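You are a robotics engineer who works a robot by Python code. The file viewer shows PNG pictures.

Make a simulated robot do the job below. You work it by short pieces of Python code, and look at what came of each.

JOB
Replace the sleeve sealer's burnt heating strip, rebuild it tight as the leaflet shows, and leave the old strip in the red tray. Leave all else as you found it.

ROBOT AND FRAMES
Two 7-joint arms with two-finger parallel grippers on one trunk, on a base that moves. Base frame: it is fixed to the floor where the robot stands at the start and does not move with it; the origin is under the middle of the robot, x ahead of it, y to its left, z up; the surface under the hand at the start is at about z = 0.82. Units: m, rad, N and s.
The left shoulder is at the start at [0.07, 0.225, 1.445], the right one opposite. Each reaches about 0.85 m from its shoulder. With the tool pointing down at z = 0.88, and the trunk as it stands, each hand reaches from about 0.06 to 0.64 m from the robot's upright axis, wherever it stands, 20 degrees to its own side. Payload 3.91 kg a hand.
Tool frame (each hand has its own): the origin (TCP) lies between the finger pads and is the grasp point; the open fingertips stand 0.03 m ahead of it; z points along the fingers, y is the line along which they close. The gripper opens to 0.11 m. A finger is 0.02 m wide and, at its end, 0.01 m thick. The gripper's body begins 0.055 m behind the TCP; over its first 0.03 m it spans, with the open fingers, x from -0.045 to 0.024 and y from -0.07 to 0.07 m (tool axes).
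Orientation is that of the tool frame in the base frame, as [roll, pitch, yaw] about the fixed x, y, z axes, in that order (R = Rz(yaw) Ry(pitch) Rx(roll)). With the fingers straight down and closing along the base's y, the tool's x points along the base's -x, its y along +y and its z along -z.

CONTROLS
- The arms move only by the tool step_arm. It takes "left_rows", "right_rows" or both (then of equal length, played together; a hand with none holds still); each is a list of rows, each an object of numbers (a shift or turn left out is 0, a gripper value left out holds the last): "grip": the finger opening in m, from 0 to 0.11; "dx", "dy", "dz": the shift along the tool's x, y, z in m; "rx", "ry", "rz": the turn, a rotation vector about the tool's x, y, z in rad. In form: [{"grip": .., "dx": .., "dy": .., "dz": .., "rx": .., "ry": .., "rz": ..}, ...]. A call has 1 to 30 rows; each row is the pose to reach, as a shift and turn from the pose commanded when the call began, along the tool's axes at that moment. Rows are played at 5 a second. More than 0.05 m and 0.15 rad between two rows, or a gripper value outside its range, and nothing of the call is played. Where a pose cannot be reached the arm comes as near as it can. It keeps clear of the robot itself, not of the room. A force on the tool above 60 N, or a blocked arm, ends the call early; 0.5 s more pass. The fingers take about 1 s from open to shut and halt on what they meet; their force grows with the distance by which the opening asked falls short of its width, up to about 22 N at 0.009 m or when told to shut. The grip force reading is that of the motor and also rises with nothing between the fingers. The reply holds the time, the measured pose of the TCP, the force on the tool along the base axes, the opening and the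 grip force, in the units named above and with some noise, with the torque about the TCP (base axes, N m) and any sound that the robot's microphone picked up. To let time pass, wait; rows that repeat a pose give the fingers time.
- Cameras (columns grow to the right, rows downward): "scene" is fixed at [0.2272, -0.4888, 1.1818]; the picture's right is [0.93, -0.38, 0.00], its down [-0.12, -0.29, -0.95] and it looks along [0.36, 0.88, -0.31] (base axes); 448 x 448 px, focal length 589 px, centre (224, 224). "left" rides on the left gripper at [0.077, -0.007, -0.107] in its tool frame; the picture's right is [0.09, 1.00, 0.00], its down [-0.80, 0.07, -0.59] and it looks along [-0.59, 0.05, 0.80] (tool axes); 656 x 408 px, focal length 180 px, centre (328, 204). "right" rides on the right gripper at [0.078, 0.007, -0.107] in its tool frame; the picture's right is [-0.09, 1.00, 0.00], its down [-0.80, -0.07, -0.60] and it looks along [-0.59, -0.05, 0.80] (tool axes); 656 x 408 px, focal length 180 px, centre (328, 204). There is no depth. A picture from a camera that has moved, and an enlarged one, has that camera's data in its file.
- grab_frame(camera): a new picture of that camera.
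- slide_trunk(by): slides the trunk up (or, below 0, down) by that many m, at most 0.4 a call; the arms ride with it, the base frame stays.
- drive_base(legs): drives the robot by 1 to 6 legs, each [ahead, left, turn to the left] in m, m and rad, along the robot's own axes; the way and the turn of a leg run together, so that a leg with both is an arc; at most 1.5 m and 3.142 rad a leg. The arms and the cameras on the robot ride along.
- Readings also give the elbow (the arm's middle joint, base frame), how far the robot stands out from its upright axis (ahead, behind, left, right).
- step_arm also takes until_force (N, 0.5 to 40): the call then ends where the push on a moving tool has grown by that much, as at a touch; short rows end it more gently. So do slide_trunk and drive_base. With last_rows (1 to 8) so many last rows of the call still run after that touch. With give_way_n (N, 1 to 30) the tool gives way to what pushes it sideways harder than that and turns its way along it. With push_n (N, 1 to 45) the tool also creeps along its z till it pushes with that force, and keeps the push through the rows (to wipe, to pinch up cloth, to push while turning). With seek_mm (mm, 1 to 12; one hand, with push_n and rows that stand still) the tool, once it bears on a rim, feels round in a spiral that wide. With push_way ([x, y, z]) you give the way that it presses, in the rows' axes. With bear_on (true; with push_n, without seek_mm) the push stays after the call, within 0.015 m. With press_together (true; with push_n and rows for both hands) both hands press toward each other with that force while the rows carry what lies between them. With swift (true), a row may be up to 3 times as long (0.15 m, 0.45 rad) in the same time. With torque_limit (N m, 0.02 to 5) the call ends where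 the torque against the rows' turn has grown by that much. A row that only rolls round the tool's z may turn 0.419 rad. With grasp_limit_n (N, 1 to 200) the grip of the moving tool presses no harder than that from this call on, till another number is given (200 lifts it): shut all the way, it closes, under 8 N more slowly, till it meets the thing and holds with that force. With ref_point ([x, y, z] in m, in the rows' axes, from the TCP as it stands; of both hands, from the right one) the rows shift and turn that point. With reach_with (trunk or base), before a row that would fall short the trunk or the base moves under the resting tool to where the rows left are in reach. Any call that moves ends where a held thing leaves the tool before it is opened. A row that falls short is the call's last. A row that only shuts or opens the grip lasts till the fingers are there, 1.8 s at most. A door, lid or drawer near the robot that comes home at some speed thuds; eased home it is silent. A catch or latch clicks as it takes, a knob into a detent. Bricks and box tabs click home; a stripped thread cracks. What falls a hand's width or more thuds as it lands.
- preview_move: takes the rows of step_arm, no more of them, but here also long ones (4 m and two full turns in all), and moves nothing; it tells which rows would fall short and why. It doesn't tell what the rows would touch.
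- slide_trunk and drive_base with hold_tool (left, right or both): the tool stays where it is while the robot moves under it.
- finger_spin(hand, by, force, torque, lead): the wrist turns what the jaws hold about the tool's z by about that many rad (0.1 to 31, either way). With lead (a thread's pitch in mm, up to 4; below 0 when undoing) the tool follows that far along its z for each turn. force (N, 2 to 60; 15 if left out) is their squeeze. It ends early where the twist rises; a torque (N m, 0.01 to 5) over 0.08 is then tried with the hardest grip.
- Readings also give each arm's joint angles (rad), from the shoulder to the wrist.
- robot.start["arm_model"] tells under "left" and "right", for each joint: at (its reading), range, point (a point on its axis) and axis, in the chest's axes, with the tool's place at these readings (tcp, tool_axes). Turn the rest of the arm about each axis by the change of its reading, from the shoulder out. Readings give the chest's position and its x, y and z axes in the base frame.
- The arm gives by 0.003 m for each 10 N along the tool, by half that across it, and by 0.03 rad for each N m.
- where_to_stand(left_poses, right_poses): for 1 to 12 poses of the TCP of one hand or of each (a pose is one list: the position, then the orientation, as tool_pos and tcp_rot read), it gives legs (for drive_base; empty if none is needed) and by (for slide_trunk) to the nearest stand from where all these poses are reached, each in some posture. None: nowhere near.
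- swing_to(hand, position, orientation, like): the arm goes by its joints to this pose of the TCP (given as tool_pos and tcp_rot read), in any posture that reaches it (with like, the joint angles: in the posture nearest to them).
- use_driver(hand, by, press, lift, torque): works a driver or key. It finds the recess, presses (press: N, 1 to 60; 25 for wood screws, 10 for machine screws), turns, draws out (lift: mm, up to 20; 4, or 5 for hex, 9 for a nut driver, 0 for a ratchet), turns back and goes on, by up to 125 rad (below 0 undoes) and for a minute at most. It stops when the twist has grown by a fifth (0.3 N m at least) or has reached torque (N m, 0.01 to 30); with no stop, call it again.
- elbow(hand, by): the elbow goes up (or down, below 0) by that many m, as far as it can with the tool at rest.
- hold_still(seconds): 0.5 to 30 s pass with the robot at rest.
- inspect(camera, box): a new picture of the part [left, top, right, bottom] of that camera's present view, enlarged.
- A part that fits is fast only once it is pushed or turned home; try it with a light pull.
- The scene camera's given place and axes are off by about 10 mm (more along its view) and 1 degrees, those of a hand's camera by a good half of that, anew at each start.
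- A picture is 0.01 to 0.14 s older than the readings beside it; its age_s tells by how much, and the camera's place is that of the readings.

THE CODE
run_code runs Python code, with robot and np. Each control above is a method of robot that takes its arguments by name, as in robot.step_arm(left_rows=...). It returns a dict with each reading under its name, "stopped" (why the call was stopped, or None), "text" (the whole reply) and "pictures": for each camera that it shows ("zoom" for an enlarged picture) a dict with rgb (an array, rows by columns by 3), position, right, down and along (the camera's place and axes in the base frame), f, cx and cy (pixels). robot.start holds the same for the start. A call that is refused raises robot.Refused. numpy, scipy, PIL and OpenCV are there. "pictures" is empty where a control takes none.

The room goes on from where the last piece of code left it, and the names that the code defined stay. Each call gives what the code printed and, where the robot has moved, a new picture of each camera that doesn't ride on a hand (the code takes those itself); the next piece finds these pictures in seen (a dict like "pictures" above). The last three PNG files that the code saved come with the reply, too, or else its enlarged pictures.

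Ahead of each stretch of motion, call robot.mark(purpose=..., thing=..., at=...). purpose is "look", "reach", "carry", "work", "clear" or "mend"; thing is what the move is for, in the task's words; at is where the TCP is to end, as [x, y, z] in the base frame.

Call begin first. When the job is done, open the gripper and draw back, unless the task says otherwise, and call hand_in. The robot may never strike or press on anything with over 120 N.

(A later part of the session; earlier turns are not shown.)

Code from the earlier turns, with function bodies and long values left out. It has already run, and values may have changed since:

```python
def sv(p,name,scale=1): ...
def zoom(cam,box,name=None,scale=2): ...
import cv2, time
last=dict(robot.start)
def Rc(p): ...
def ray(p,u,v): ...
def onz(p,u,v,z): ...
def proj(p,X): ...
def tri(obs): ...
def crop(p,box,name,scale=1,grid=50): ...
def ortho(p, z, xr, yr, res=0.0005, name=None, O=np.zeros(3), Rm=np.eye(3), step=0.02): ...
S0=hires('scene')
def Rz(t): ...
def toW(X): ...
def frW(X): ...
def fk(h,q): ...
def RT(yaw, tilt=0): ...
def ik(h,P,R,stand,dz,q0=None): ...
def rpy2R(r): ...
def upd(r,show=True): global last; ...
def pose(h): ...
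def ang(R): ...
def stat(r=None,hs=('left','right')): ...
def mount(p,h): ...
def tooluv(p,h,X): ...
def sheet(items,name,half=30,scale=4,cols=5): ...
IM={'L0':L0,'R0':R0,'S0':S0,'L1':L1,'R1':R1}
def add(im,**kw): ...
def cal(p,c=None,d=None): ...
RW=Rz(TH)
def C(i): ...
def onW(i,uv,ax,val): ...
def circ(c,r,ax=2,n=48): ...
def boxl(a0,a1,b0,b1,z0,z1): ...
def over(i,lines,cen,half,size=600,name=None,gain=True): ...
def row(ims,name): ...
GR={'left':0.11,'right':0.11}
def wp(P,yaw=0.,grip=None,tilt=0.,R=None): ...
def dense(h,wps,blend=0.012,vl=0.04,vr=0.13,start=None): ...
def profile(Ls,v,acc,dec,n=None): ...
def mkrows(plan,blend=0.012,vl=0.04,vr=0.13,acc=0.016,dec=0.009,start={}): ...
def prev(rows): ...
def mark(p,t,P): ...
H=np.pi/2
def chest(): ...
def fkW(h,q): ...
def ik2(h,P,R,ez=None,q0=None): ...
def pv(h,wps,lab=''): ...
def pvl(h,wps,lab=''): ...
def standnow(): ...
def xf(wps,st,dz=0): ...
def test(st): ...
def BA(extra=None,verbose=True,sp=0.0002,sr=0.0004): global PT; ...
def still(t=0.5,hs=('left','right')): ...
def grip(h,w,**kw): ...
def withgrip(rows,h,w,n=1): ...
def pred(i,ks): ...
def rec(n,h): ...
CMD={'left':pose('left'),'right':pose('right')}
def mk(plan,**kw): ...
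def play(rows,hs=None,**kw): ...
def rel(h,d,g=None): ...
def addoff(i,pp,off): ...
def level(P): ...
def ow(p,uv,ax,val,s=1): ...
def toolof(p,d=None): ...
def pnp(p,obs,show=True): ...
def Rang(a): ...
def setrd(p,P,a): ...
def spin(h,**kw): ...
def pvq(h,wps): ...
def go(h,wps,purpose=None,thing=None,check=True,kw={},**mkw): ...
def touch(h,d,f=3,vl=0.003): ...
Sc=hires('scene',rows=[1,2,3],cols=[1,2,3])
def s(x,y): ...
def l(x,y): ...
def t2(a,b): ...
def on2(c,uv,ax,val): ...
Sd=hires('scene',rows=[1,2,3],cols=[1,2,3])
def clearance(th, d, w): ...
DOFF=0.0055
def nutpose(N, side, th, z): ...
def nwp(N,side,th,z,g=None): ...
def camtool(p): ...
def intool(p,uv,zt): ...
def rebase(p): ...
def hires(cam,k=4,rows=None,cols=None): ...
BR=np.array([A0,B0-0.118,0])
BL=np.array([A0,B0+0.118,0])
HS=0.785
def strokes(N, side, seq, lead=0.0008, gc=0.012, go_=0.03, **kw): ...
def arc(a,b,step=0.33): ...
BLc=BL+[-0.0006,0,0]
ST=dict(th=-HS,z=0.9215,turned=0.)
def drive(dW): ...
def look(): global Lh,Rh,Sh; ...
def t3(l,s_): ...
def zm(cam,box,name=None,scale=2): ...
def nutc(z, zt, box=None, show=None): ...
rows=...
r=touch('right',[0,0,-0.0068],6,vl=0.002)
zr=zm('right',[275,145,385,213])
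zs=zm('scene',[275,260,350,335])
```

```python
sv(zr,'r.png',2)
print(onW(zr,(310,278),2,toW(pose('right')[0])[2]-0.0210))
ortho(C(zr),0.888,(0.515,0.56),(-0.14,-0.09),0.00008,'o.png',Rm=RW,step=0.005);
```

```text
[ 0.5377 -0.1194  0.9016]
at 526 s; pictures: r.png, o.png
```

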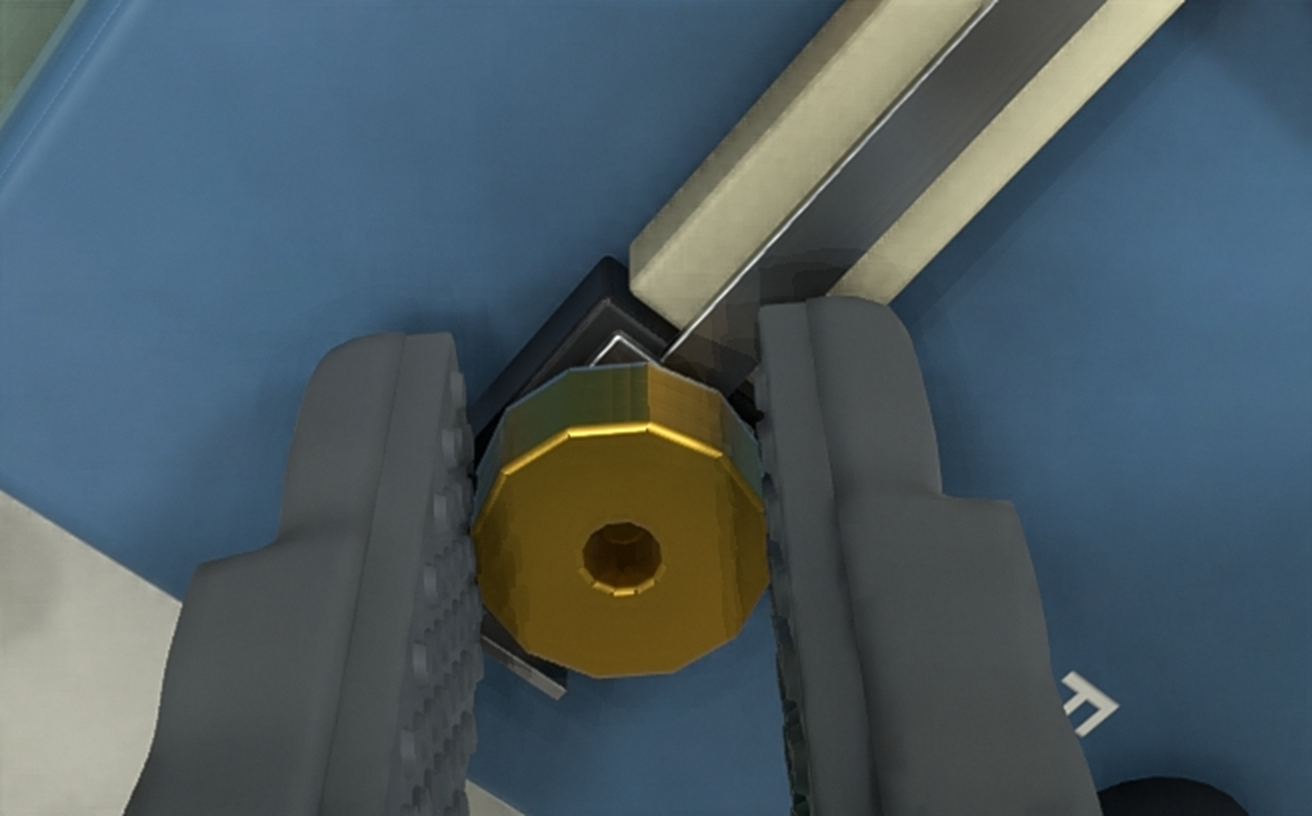

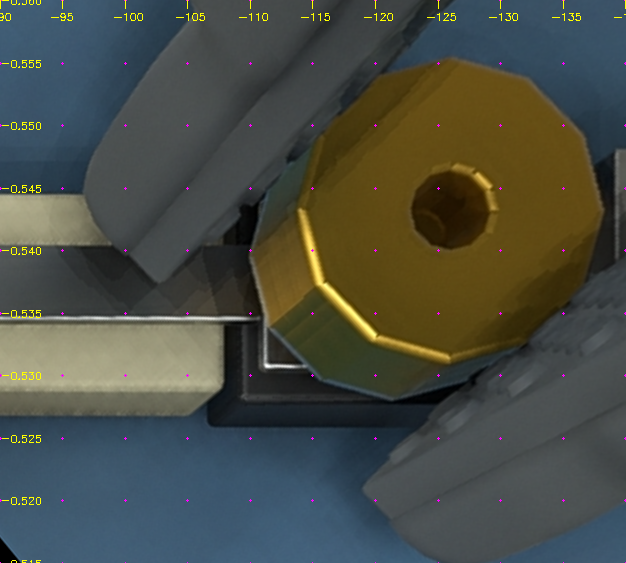

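```python
def strokes2(N,side,seq,dip=0.0004,gc=0.012,go_=0.030,**kw):
    # z sinks by dip in each turn and returns while going back
    th0,z0=ST['th'],ST['z'];th,z=th0,z0;rows=[];g=GR['right'];tot=0
    for op,val in seq:
        if op in('close','open'):
            g=(gc if val is None else val) if op=='close' else go_;rows.append(dict(rz=-(th-th0),dz=-(z-z0),grip=g))
        else:
            za,ta=z,th
            zb=(za-dip) if op=='turn' else ST['z0']
            for t in arc(th,val):
                if op=='turn': tot+=t-th
                th=t;z=za+(zb-za)*(t-ta)/(val-ta);rows.append(dict(rz=-(th-th0),dz=-(z-z0),grip=g))
    rows=[{k:round(float(v),6) for k,v in r.items()} for r in rows]
    r=robot.step_arm(right_rows=rows,ref_point=[-DOFF*side,0,0],**kw);upd(r,False)
    if r['stopped']:
        ST['th']=ang(pose('right')[1])[0]+H
    else:
        ST.update(th=th,z=z,turned=ST['turned']+tot);GR['right']=g
    CMD['right']=nutpose(N,side,ST['th'],ST['z'])
    stat(r,['right']);print('   ',len(rows),'rows',{k:round(float(v),4) for k,v in ST.items()},'meas-cmd',np.round(toW(pose('right')[0]-CMD['right'][0])*1000,1))
    return r
DO=[('open',None),('back',HS),('close',None),('turn',-HS)]
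ST=dict(th=HS,z=0.9232,z0=0.9232,turned=0.);GR['right']=0.012
mark('work','brass nut (right)',toW(nutpose(BR,1,-HS,0.9225)[0]))
r=strokes2(BR,1,[('turn',-HS)],dip=0.001,torque_limit=0.3)
zr=zm('right',[275,145,385,213])
zs=zm('scene',[275,260,350,335]);ZB=[zs['rgb']]
row([zr['rgb'],cv2.resize(zs['rgb'],(408,408))],'r.png')
```

```text
t 527.8 stopped: None
right joints allow a turn about the tool's z of: [4.538, -2.269]
right W [ 0.5395 -0.1138  0.9239] ang [-2.36    0.0046  0.0061] F [-2.3  0.   1.9] T [-0.05  0.04  0.04] w 0.0207 gf 17.7 q [ 1.03  0.6  -1.74  1.62 -1.09 -0.46 -1.11]
    6 rows {'th': -0.785, 'z': 0.9222, 'z0': 0.9232, 'turned': -1.57} meas-cmd [-1.2  0.2  1.7]
at 528 s; pictures: scene, r.png
```

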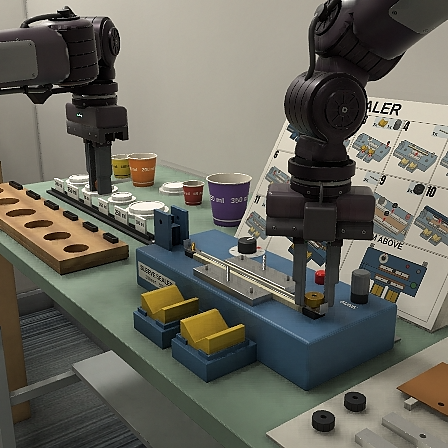

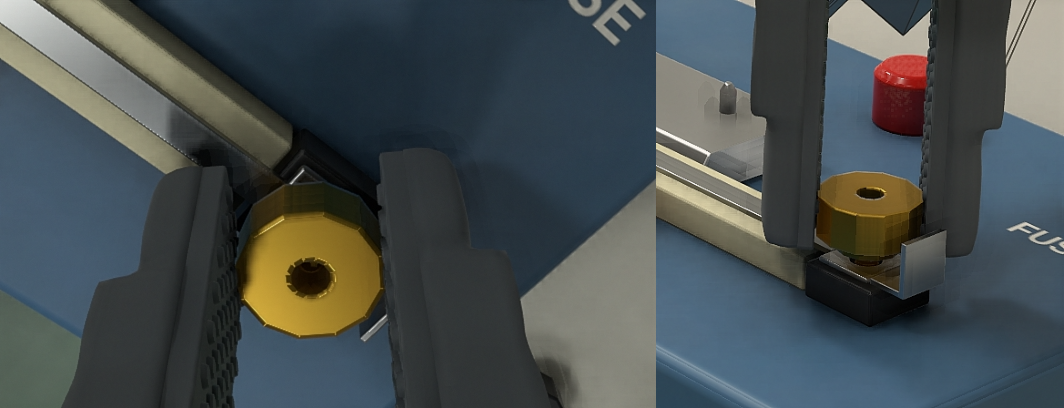

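```python
for i in range(2):
    ST['z0']-=0.0002
    r=strokes2(BR,1,DO+DO,dip=0.0005,torque_limit=0.25)
    if r['stopped']: break
zs=zm('scene',[275,260,350,335]);ZB.append(zs['rgb'])
row([cv2.resize(x[150:370,150:370],None,fx=3,fy=3,interpolation=cv2.INTER_CUBIC) for x in ZB],'r.png')
```

```text
t 536.0 stopped: None
right joints allow a turn about the tool's z of: [4.538, -2.269]
right W [ 0.5394 -0.1137  0.9239] ang [-2.355   0.0004  0.0018] F [-2.5  1.2  0.3] T [-0.06  0.05 -0.01] w 0.0206 gf 20.0 q [ 1.02  0.6  -1.74  1.63 -1.1  -0.47 -1.1 ]
    28 rows {'th': -0.785, 'z': 0.9225, 'z0': 0.923, 'turned': -4.71} meas-cmd [-1.2  0.3  1.4]
t 544.9 stopped: None
right joints allow a turn about the tool's z of: [4.538, -2.269]
right W [ 0.5397 -0.1136  0.9242] ang [-2.361   0.0032  0.0018] F [-2.7  1.2  0.7] T [-0.02  0.07 -0.01] w 0.0206 gf 20.2 q [ 1.02  0.6  -1.74  1.62 -1.09 -0.47 -1.11]
    28 rows {'th': -0.785, 'z': 0.9223, 'z0': 0.9228, 'turned': -7.85} meas-cmd [-1.   0.4  1.9]
at 545 s; pictures: scene, r.png
```

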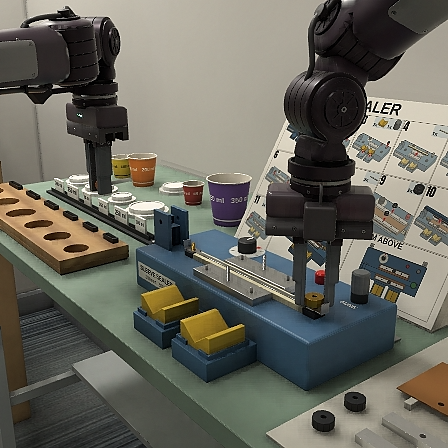

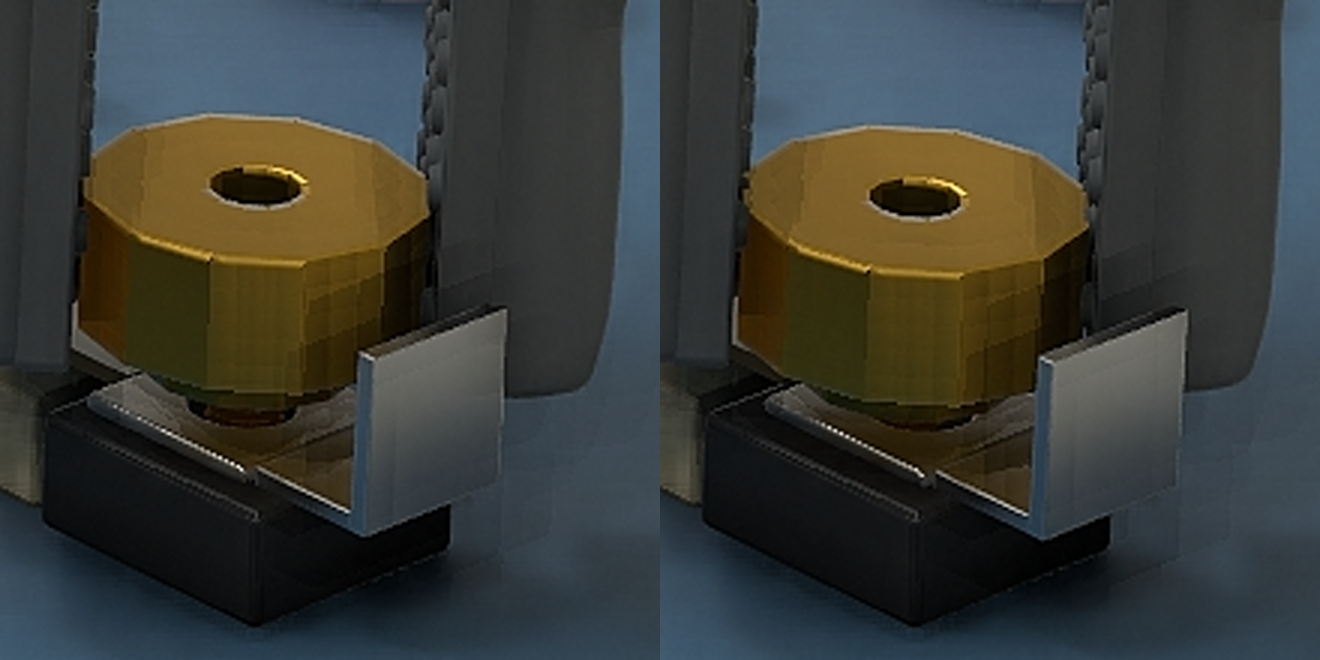

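```python
for i in range(7):
    ST['z0']=max(0.9213,ST['z0']-0.0003)
    r=strokes2(BR,1,DO+DO,dip=0.0004,torque_limit=0.25)
    if r['stopped'] or abs(last['right_torque'][2])>0.12: break
zs=zm('scene',[275,260,350,335]);ZB.append(zs['rgb'])
row([cv2.resize(x[150:370,150:370],None,fx=3,fy=3,interpolation=cv2.INTER_CUBIC) for x in ZB[-2:]],'r.png')
```

```text
t 553.1 stopped: None
right joints allow a turn about the tool's z of: [4.538, -2.269]
right W [ 0.5404 -0.1151  0.9223] ang [-2.359   0.0025 -0.0017] F [-3.   1.3  0.9] T [ 0.05 -0.    0.02] w 0.0206 gf 20.1 q [ 1.02  0.59 -1.73  1.62 -1.1  -0.47 -1.11]
    28 rows {'th': -0.785, 'z': 0.9221, 'z0': 0.9225, 'turned': -10.99} meas-cmd [-0.3 -1.1  0.2]
t 561.3 stopped: None
right joints allow a turn about the tool's z of: [4.538, -2.269]
right W [ 0.5394 -0.1141  0.9219] ang [-2.36    0.004  -0.0031] F [-3.4  1.7 -0.7] T [0.   0.   0.03] w 0.0206 gf 19.9 q [ 1.01  0.59 -1.72  1.61 -1.1  -0.47 -1.11]
    28 rows {'th': -0.785, 'z': 0.9218, 'z0': 0.9222, 'turned': -14.13} meas-cmd [-1.3 -0.1  0.1]
t 569.7 stopped: None
right joints allow a turn about the tool's z of: [4.538, -2.269]
right W [ 0.5392 -0.1156  0.9218] ang [-2.361   0.0011  0.0011] F [-4.4  1.2 -0.1] T [0.06 0.19 0.05] w 0.0206 gf 20.2 q [ 1.01  0.6  -1.73  1.61 -1.09 -0.47 -1.12]
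    28 rows {'th': -0.785, 'z': 0.9215, 'z0': 0.9219, 'turned': -17.27} meas-cmd [-1.5 -1.6  0.3]
t 578.3 stopped: None
right joints allow a turn about the tool's z of: [4.538, -2.269]
right W [ 0.5395 -0.1153  0.9222] ang [-2.361   0.0032  0.0004] F [-3.4  1.1  1.8] T [-0.05  0.   -0.02] w 0.0206 gf 19.6 q [ 1.01  0.6  -1.73  1.61 -1.09 -0.47 -1.12]
    28 rows {'th': -0.785, 'z': 0.9212, 'z0': 0.9216, 'turned': -20.41} meas-cmd [-1.2 -1.3  1. ]
t 587.1 stopped: None
right joints allow a turn about the tool's z of: [4.538, -2.269]
right W [ 0.539  -0.1157  0.9218] ang [-2.359   0.0033 -0.001 ] F [-1.9  1.1  1.2] T [0.06 0.17 0.01] w 0.0206 gf 19.9 q [ 0.99  0.59 -1.7   1.61 -1.11 -0.49 -1.13]
    28 rows {'th': -0.785, 'z': 0.9209, 'z0': 0.9213, 'turned': -23.55} meas-cmd [-1.7 -1.7  0.9]
t 596.9 stopped: None
right joints allow a turn about the tool's z of: [4.538, -2.269]
right W [ 0.541  -0.1144  0.9209] ang [-2.357   0.0047 -0.001 ] F [-2.7  0.7  1.2] T [-0.01  0.07  0.07] w 0.021 gf 20.6 q [ 1.01  0.59 -1.72  1.61 -1.1  -0.47 -1.12]
    28 rows {'th': -0.785, 'z': 0.9209, 'z0': 0.9213, 'turned': -26.69} meas-cmd [ 0.3 -0.4  0. ]
t 606.2 stopped: None
right joints allow a turn about the tool's z of: [4.538, -2.269]
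right W [ 0.5407 -0.1146  0.9207] ang [-2.355   0.0061  0.0018] F [-3.2  1.1  1.9] T [0.02 0.07 0.13] w 0.021 gf 19.5 q [ 1.    0.6  -1.72  1.61 -1.1  -0.48 -1.13]
    28 rows {'th': -0.785, 'z': 0.9209, 'z0': 0.9213, 'turned': -29.83} meas-cmd [ 0.  -0.6 -0.2]
at 606 s; pictures: scene, r.png
```

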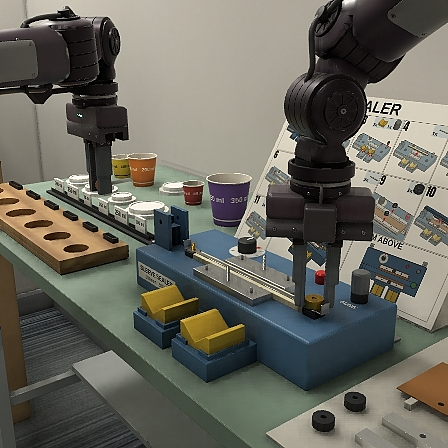

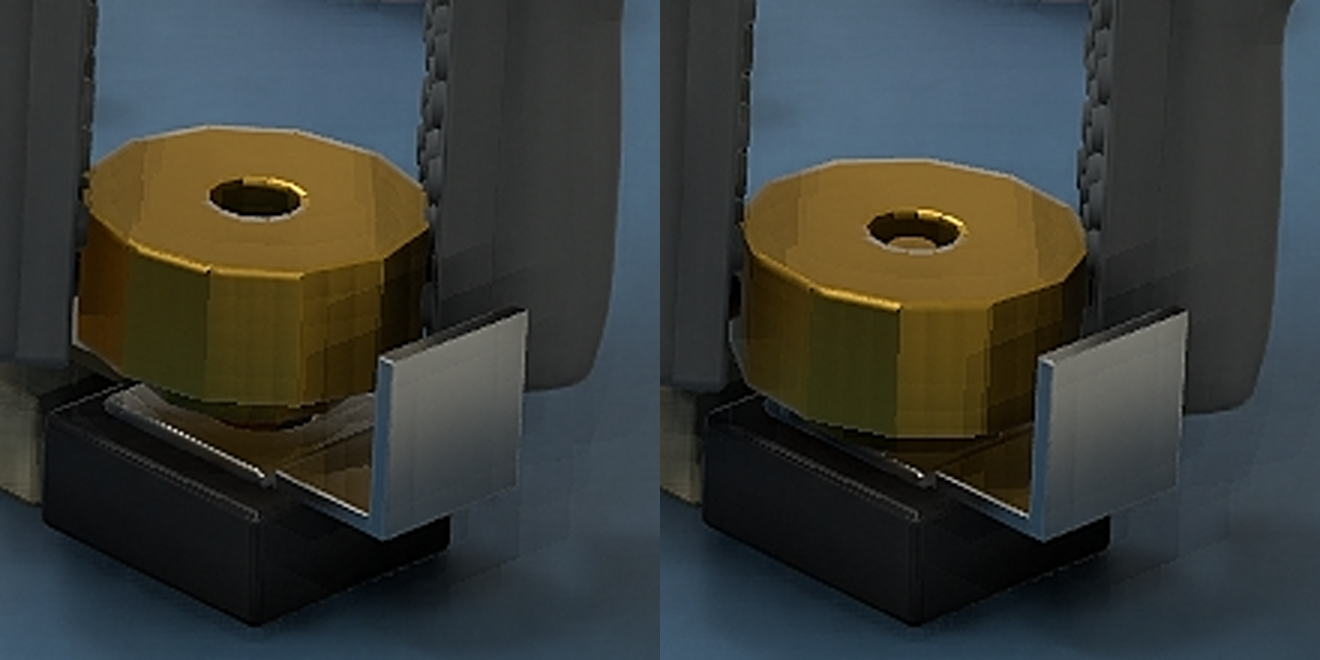

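```python
Sh=hires('scene',rows=[2,3],cols=[1,2,3])
def cut(p,box,s=4): 
    x0,y0,x1,y1=box;return cv2.resize(np.ascontiguousarray(p['rgb'][y0:y1,x0:x1]),None,fx=s,fy=s,interpolation=cv2.INTER_CUBIC)
box=[1200,1160,1320,1290]
S0p=IM[S0] if isinstance(S0,str) else S0
row([cut(p,box) for p in (S0p,Sc,Sd,Sh)],'s.png')
still(1,['right'])
```

```text
t 607.2 stopped: None
right W [ 0.5407 -0.1146  0.9207] ang [-2.356   0.004   0.0025] F [-3.6  1.9  1.9] T [-0.05  0.11  0.07] w 0.021 gf 19.9 q [ 1.    0.6  -1.72  1.61 -1.1  -0.48 -1.12]
at 607 s; pictures: scene, s.png
```

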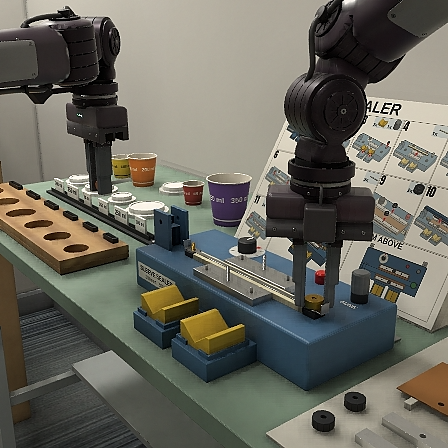

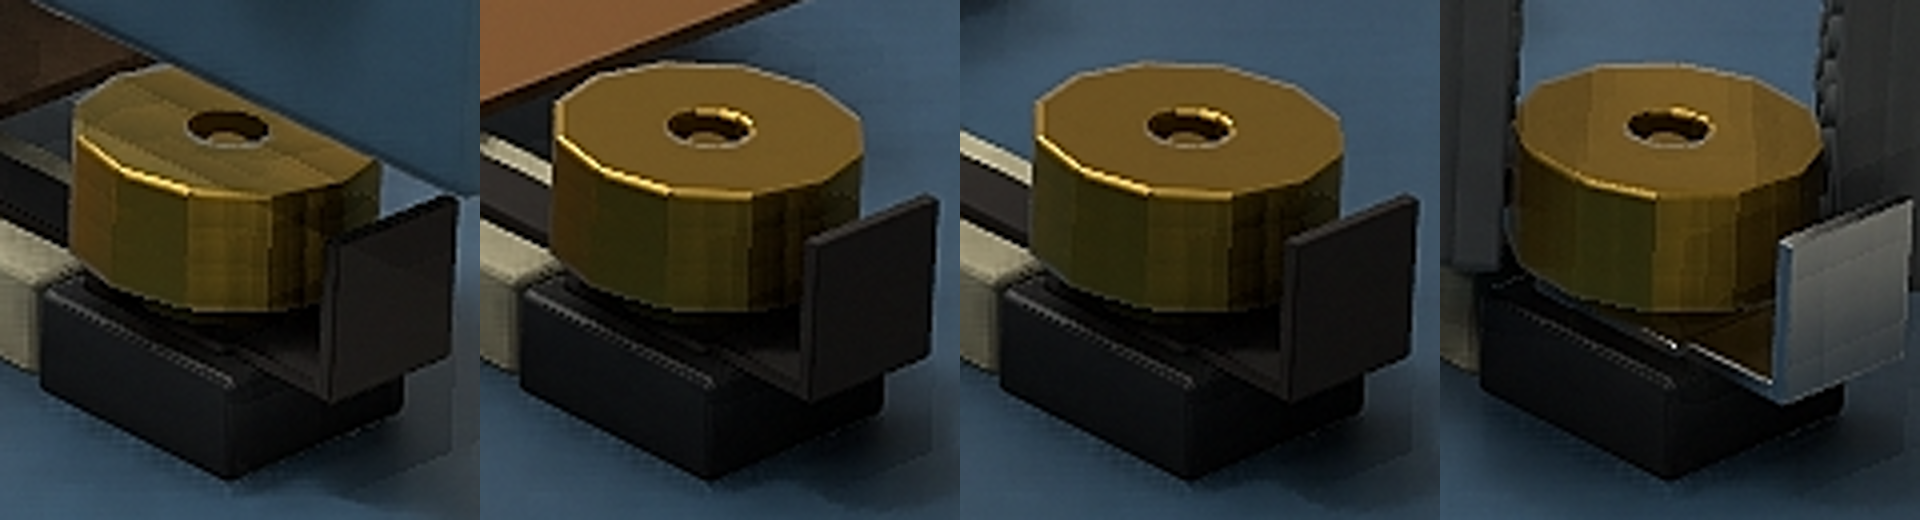

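```python
def slow(N,side,th1,n=4,hold=2,**kw):
    th0=ST['th'];rows=[dict(rz=round(float(-(t-th0)),5)) for t in list(np.linspace(th0,th1,n+1)[1:])+[th1]*hold]
    r=robot.step_arm(right_rows=rows,ref_point=[-DOFF*side,0,0],**kw);upd(r,False)
    ST['th']=ang(pose('right')[1])[0]+H if r['stopped'] else th1
    CMD['right']=nutpose(N,side,ST['th'],ST['z']);stat(r,['right']);return r
r=strokes2(BR,1,[('open',None),('back',0.466),('close',0.0)])
ims=[cut(zm('scene',[275,260,350,335]),[170,170,350,340],2)]
for t in (0.30,0.05):
    r=slow(BR,1,t,torque_limit=0.35)
    ims.append(cut(zm('scene',[275,260,350,335]),[170,170,350,340],2))
    zr=zm('right',[275,145,385,213]);ims.append(cut(zr,[220,170,400,340],2))
    if r['stopped']: break
row(ims,'r.png')
```

```text
t 610.8 stopped: None
right joints allow a turn about the tool's z of: [5.76, -1.047]
right W [ 0.5354 -0.1152  0.9211] ang [-1.101   0.0023  0.0011] F [1.  0.6 0. ] T [ 0.03 -0.05  0.03] w 0.0205 gf 21.8 q [ 1.18  0.55 -1.96  1.65 -0.99 -0.38 -2.26]
    7 rows {'th': 0.466, 'z': 0.9213, 'z0': 0.9213, 'turned': -29.83} meas-cmd [ 1.  -2.3 -0.2]
t 612.8 stopped: None
right joints allow a turn about the tool's z of: [5.585, -1.222]
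right W [ 0.5347 -0.1141  0.9222] ang [-1.263   0.0037 -0.0001] F [-1.   0.9  1.3] T [0.03 0.06 0.1 ] w 0.0209 gf 22.7 q [ 1.15  0.55 -1.93  1.64 -1.   -0.39 -2.11]
t 614.1 stopped: None
right joints allow a turn about the tool's z of: [5.411, -1.396]
right W [ 0.5359 -0.1144  0.9215] ang [-1.519   0.0014 -0.0031] F [-1.8 -0.5 -0.1] T [-0.    0.03  0.  ] w 0.021 gf 21.7 q [ 1.12  0.56 -1.87  1.64 -1.03 -0.42 -1.88]
at 614 s; pictures: scene, r.png
```

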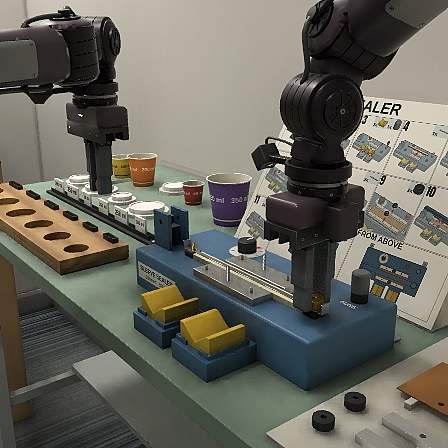

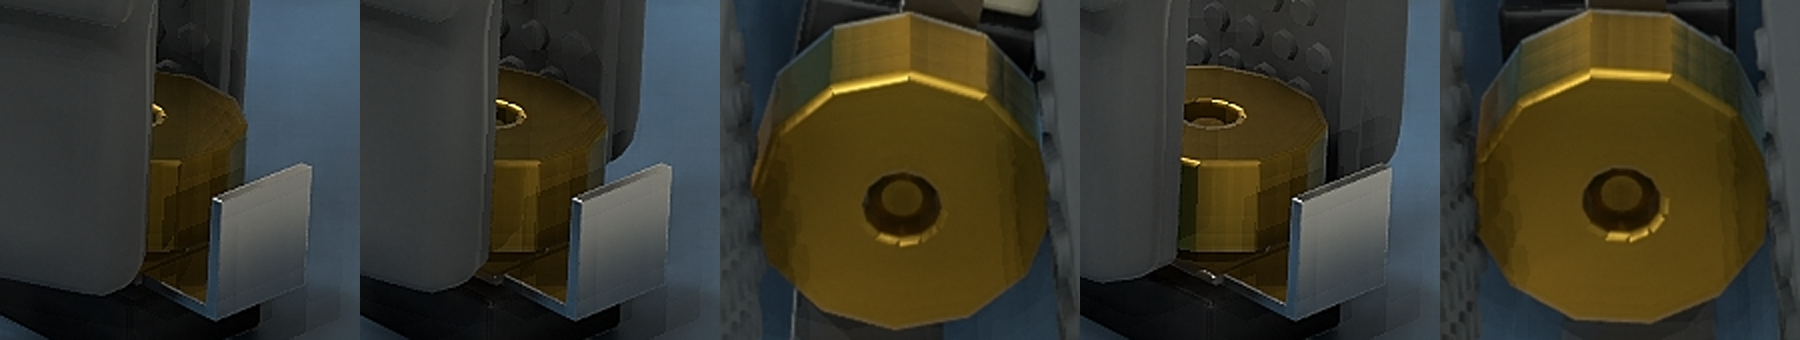

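```python
mark('clear','brass nut (right)',[0.5365,-0.1124,0.944])
grip('right',0.030)
PBL=np.array([0.4304,-0.2616])
w=[nwp(BR,1,0.05,0.944,0.030),wp([0.455,-0.235,0.935],-H,0.030),nwp(PBL,-1,0,0.905,0.030),nwp(PBL,-1,0,0.872,0.030)]
go('right',w,'reach','brass nut (left)')
zr=zm('right',[275,125,385,193],'r.png',2)
```

```text
t 614.9 stopped: None
right joints allow a turn about the tool's z of: [5.411, -1.396]
right W [ 0.5385 -0.1133  0.921 ] ang [-1.519   0.0014 -0.0031] F [-0.3 -0.2  0.5] T [-0.   -0.01  0.03] w 0.0298 gf 0.1 q [ 1.12  0.56 -1.87  1.63 -1.03 -0.41 -1.88]
  meas-cmd mm [ 2.  -0.9 -0.3] mrad [-3.1  1.4  1.8]
t 617.2 stopped: None
right joints allow a turn about the tool's z of: [6.283, -1.047]
right W [ 0.4312 -0.2688  0.8718] ang [-1.568  -0.0006  0.001 ] F [ 0.2  0.7 -0.2] T [-0.04  0.02 -0.03] w 0.0298 gf 0.1 q [ 0.94  0.99 -2.1   1.9  -0.58 -0.61 -2.17]
  meas-cmd mm [ 0.8 -1.7 -0.2] mrad [ 1.  -0.6  2.8]
at 617 s; pictures: scene, r.png
```

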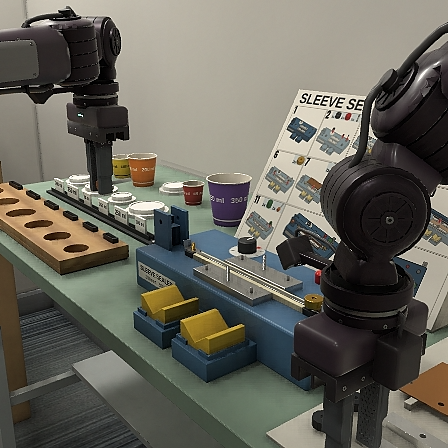

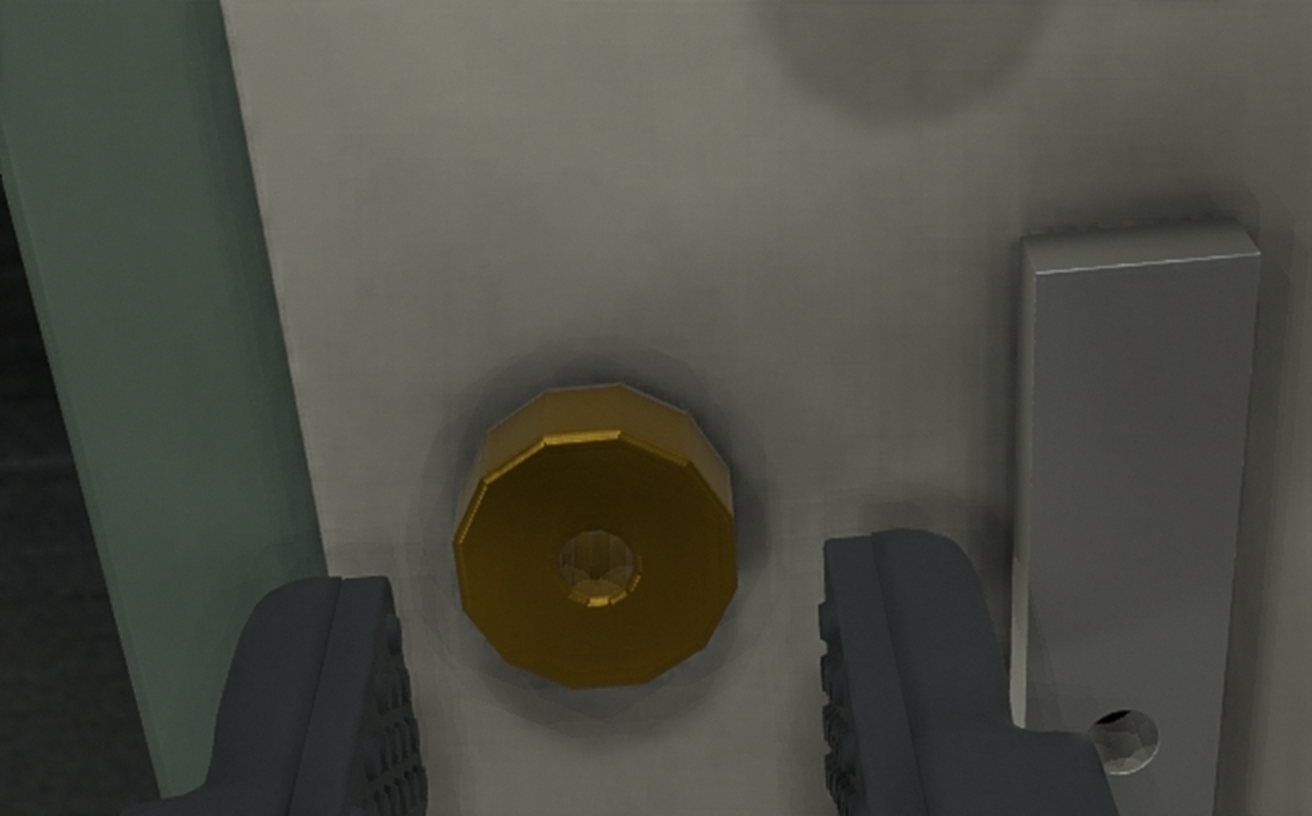

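```python
N=onW(zr,(597/2,564/2),2,0.8335);print(N)
assert np.linalg.norm(N[:2]-PBL)<0.004
PBL=N[:2].copy()
go('right',[nwp(PBL+[-0.0004,0.0006],-1,0,0.8552,0.030)],'reach','brass nut (left)')
zr=zm('right',[275,135,385,203],'r.png',2)
```

```text
[ 0.4301 -0.2636  0.8335]
t 618.1 stopped: None
right joints allow a turn about the tool's z of: [6.283, -1.047]
right W [ 0.4304 -0.2706  0.8548] ang [-1.568  -0.0006  0.001 ] F [ 0.1 -0.2 -0.2] T [-0.01 -0.01  0.  ] w 0.0298 gf 0.1 q [ 0.91  0.96 -2.11  1.84 -0.53 -0.6  -2.2 ]
  meas-cmd mm [ 0.7 -2.2 -0.4] mrad [ 1.  -0.6  2.8]
at 618 s; pictures: scene, r.png
```

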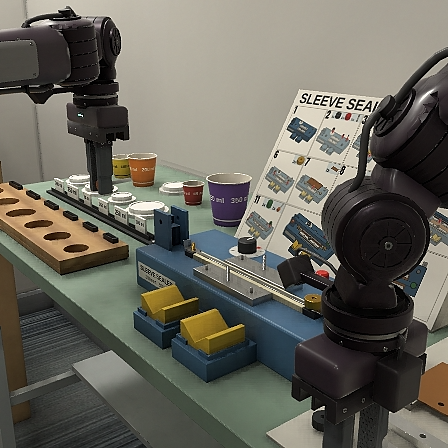

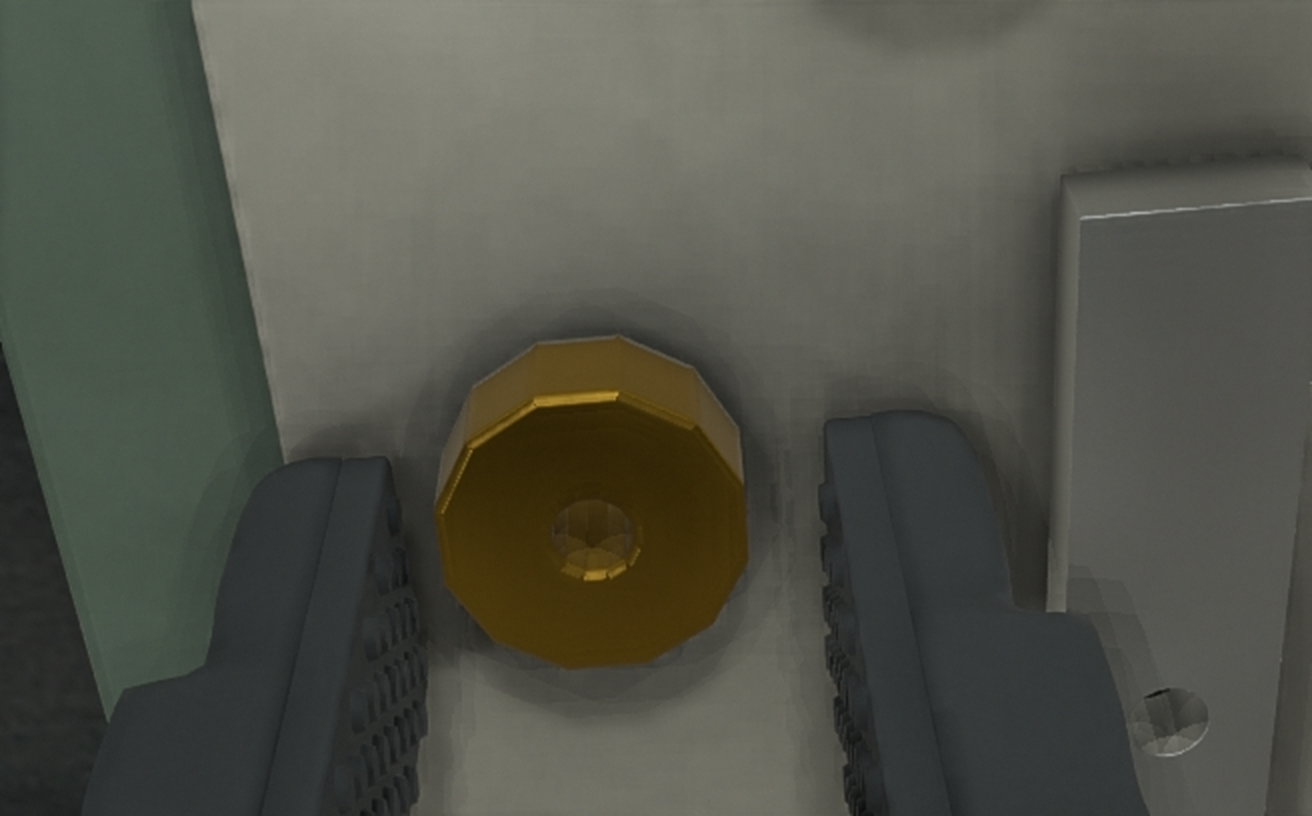

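```python
print(intool(zr,(594/2,536/2),0.0213), onW(zr,(594/2,536/2),2,0.8335))
```

```text
[ 0.0066 -0.001   0.0213] [ 0.4293 -0.264   0.8335]
at 618 s; pictures: none, as the robot has not moved
```

```python
play({'right_rows':[{'dx':0.0013,'dy':-0.0005,'grip':0.026},{'dx':0.0013,'dy':-0.0005,'grip':0.012}]})
rec('brassLpick','right')
zr0=zm('right',[275,135,385,203],'r.png',2)
print(pvq('right',[nwp(PBL,-1,0,0.91),wp([0.48,-0.19,0.955],-H),wp([0.53,0.06,0.957],-H+0.5),nwp(BLc,-1,HS,0.95),nwp(BLc,-1,HS,0.9355)]))
```

```text
t 618.8 stopped: None
right joints allow a turn about the tool's z of: [6.283, -1.047]
right W [ 0.4299 -0.27    0.8563] ang [-1.568   0.0016  0.001 ] F [ 1.  -0.5  1.2] T [ 0.03 -0.03  0.01] w 0.0208 gf 19.7 q [ 0.91  0.96 -2.11  1.84 -0.53 -0.6  -2.19]
  meas-cmd mm [ 0.8 -2.8  1.1] mrad [1.  1.6 2.8]
rec brassLpick [ 0.4299 -0.27    0.8563] [-1.568   0.0016  0.001 ]
.
at 619 s; pictures: scene, r.png
```

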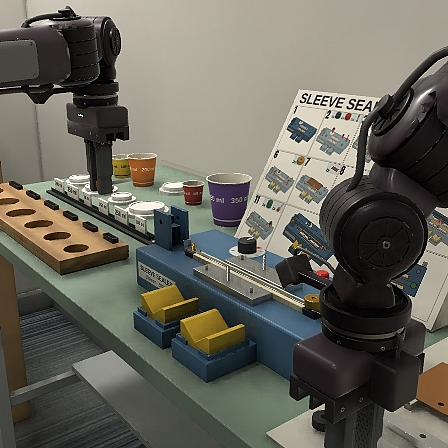

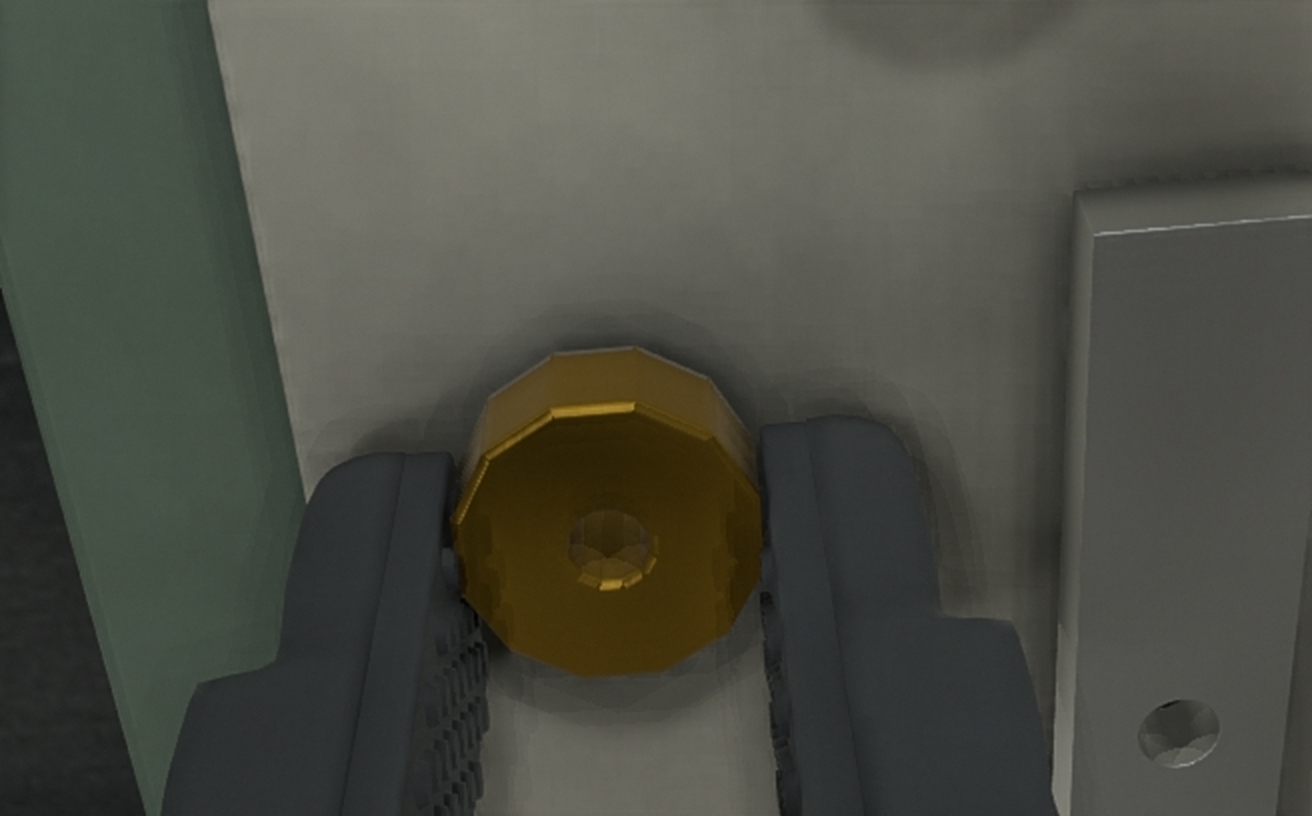

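```python
print(intool(zr0,(610/2,545/2),0.0220))
w=[nwp(PBL,-1,0,0.915),wp([0.47,-0.20,0.955],-H),wp([0.533,0.07,0.957],-H+0.6),nwp(BL,-1,HS,0.950),nwp(BL,-1,HS,0.9365)]
go('right',w,'carry','brass nut (left)')
zr=zm('right',[275,135,385,203],'r.png',2)
zs=zm('scene',[160,205,235,280]);zl=zm('left',[150,160,260,228])
row([zl['rgb'],cv2.resize(zs['rgb'],(408,408))],'s.png')
```

```text
[ 0.0055 -0.      0.022 ]
t 623.1 stopped: None
right joints allow a turn about the tool's z of: [4.887, -0.873]
right W [0.5423 0.1111 0.9363] ang [-0.782  -0.0003 -0.0011] F [ 0.1 -0.9 -1. ] T [-0.03  0.01  0.03] w 0.0207 gf 19.5 q [ 1.19 -0.21 -1.95  0.88 -1.11 -0.11 -2.5 ]
  meas-cmd mm [ 1.6 -3.1 -0.2] mrad [-1.1 -0.3  3.8]
at 623 s; pictures: scene, r.png, s.png
```

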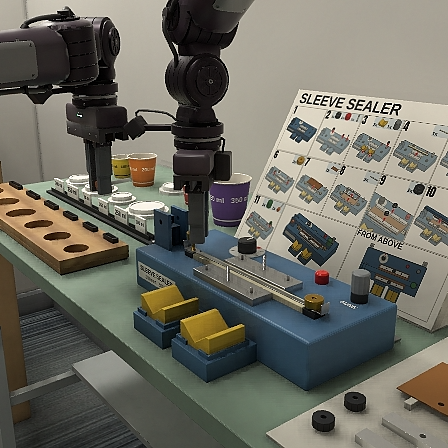

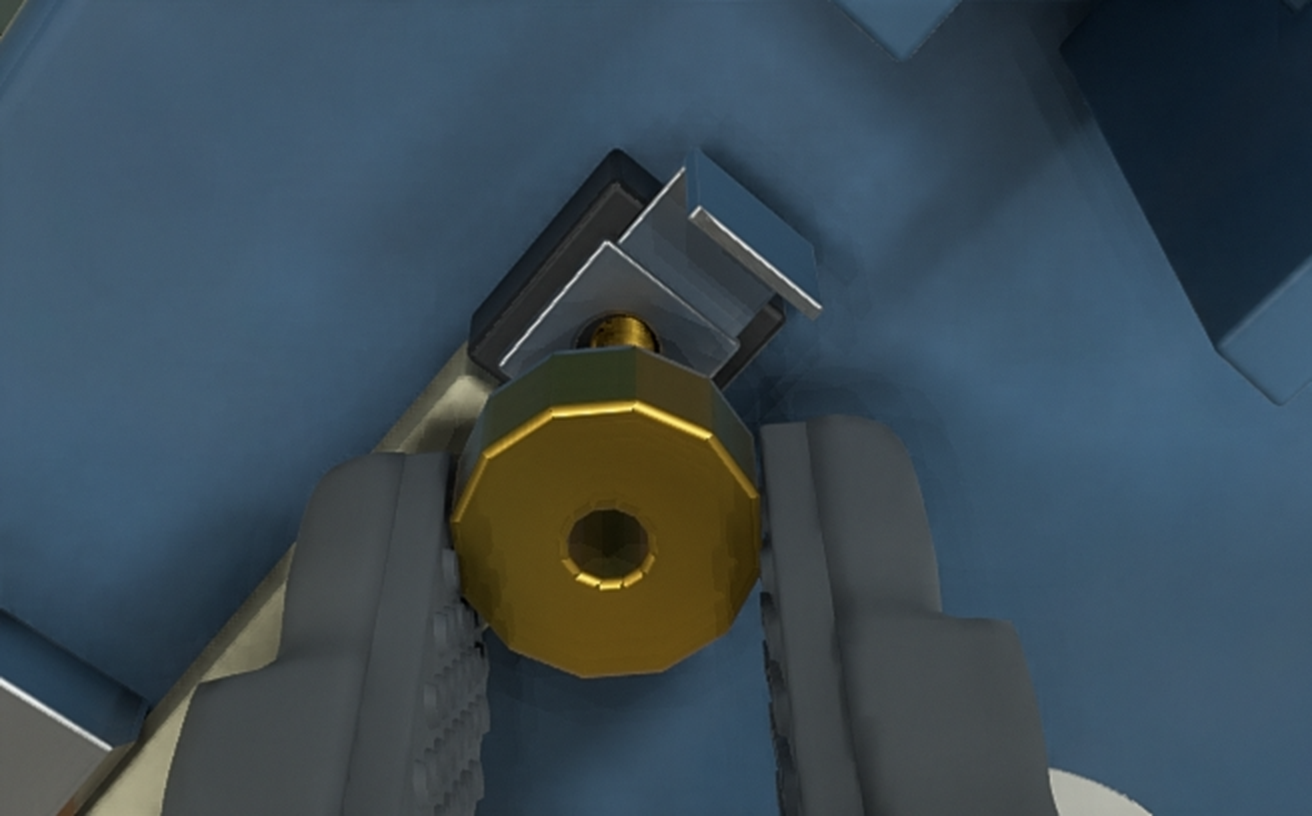

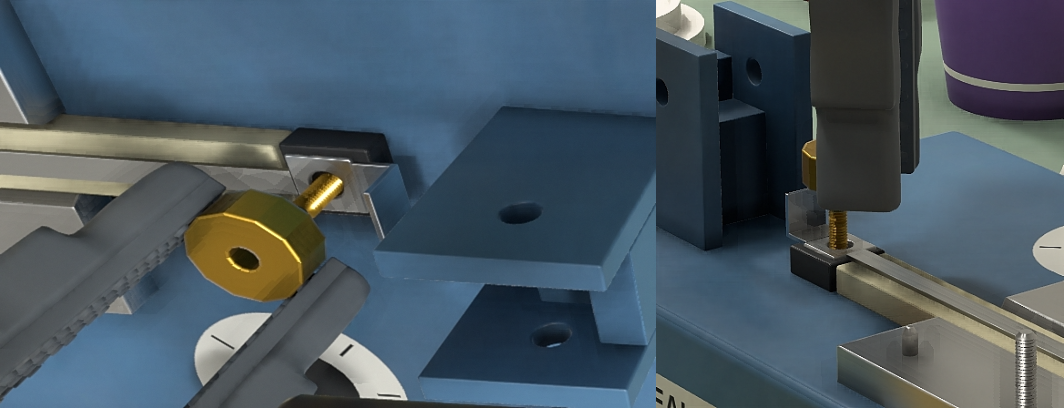

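```python
p=toW(pose('right')[0])
print('nut',onW(zr,(610/2,545/2),2,p[2]-0.022),'BL',BL)
ortho(C(zr),0.888,(0.515,0.56),(0.095,0.145),0.00006,'o.png',Rm=RW,step=0.005);
print('left cam nut top',onW(zl,(243,259),2,p[2]-0.022),'stud foot',onW(zl,(330,186),2,0.888))
```

```text
nut [0.5384 0.1149 0.9143] BL [0.5368 0.1181 0.    ]
left cam nut top [0.5386 0.1148 0.9143] stud foot [0.5375 0.118  0.888 ]
at 623 s; pictures: o.png
```

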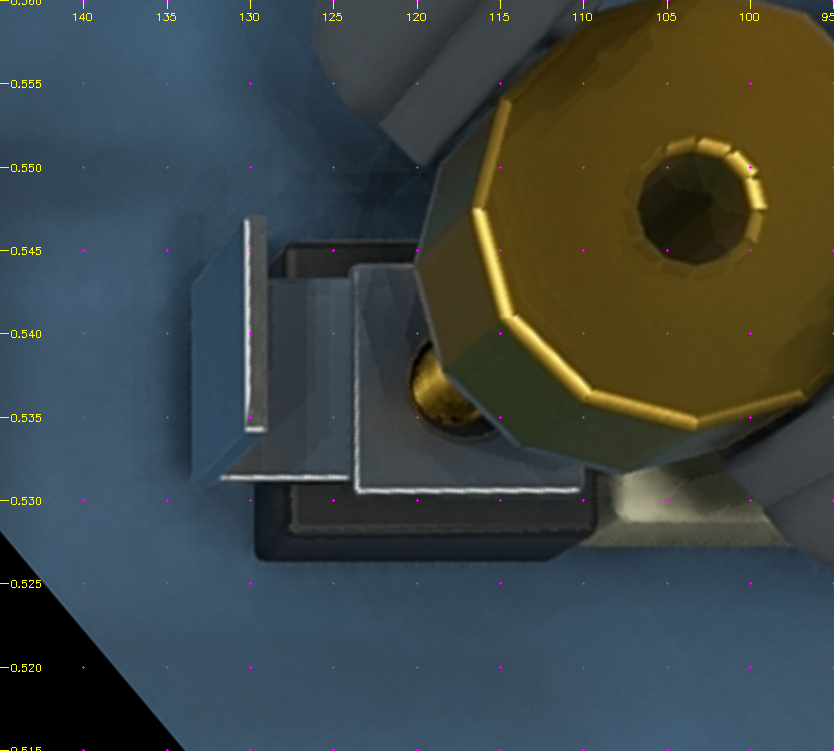

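```python
mark('carry','brass nut (left)',[0.5407,0.1142,0.925])
play(mk({'right':[rel('right',[-0.0014,0.0031,-0.002])]},vl=0.003,acc=0.002,dec=0.002))
p,R=pose('right');n=toW(p+R@np.array([0.0055,0,0.034]));print('nut bottom',n)
e=np.array([0.5370,0.1180])-n[:2];print('err',e)
if np.linalg.norm(e)<0.0012:
    e=e*0.6
    r=play(mk({'right':[rel('right',[e[0],e[1],-0.001]),rel('right',[e[0],e[1],-0.0115])]},vl=0.003,acc=0.002,dec=0.002,blend=0.001),until_force=5)
zr=zm('right',[275,135,385,203])
zs=zm('scene',[160,205,235,280]);zl=zm('left',[150,160,260,228])
row([zr['rgb'],zl['rgb'],cv2.resize(zs['rgb'],(408,408))],'s.png')
```

```text
t 624.0 stopped: None
right joints allow a turn about the tool's z of: [4.712, -0.873]
right W [0.5406 0.1145 0.9346] ang [-0.782  -0.0003 -0.004 ] F [ 0.3  0.  -0.1] T [-0.05 -0.01  0.03] w 0.0207 gf 19.0 q [ 1.19 -0.23 -1.95  0.85 -1.11 -0.1  -2.51]
  meas-cmd mm [ 1.3 -2.8  0.1] mrad [-4.  -0.3  3.8]
nut bottom [0.5367 0.1183 0.9006]
err [ 0.0003 -0.0003]
t 625.3 stopped: stopped in row 4 (right hand): the force on the tool changed by as much as was asked; the commanded pose now lies on the row's line, as far along as the tool got
right joints allow a turn about the tool's z of: [4.712, -0.873] | stopped in row 4 (right hand): the force on the tool changed by as much as was asked; the commanded pose now lies on the row's line, as far along as the tool got
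right W [0.5419 0.1153 0.9319] ang [-0.782  -0.0003 -0.004 ] F [ 0.2  0.3 -0.1] T [-0.01 -0.04  0.03] w 0.0207 gf 19.5 q [ 1.18 -0.23 -1.96  0.84 -1.11 -0.1  -2.51]
  meas-cmd mm [0. 0. 0.] mrad [0. 0. 0.]
at 625 s; pictures: scene, s.png
```

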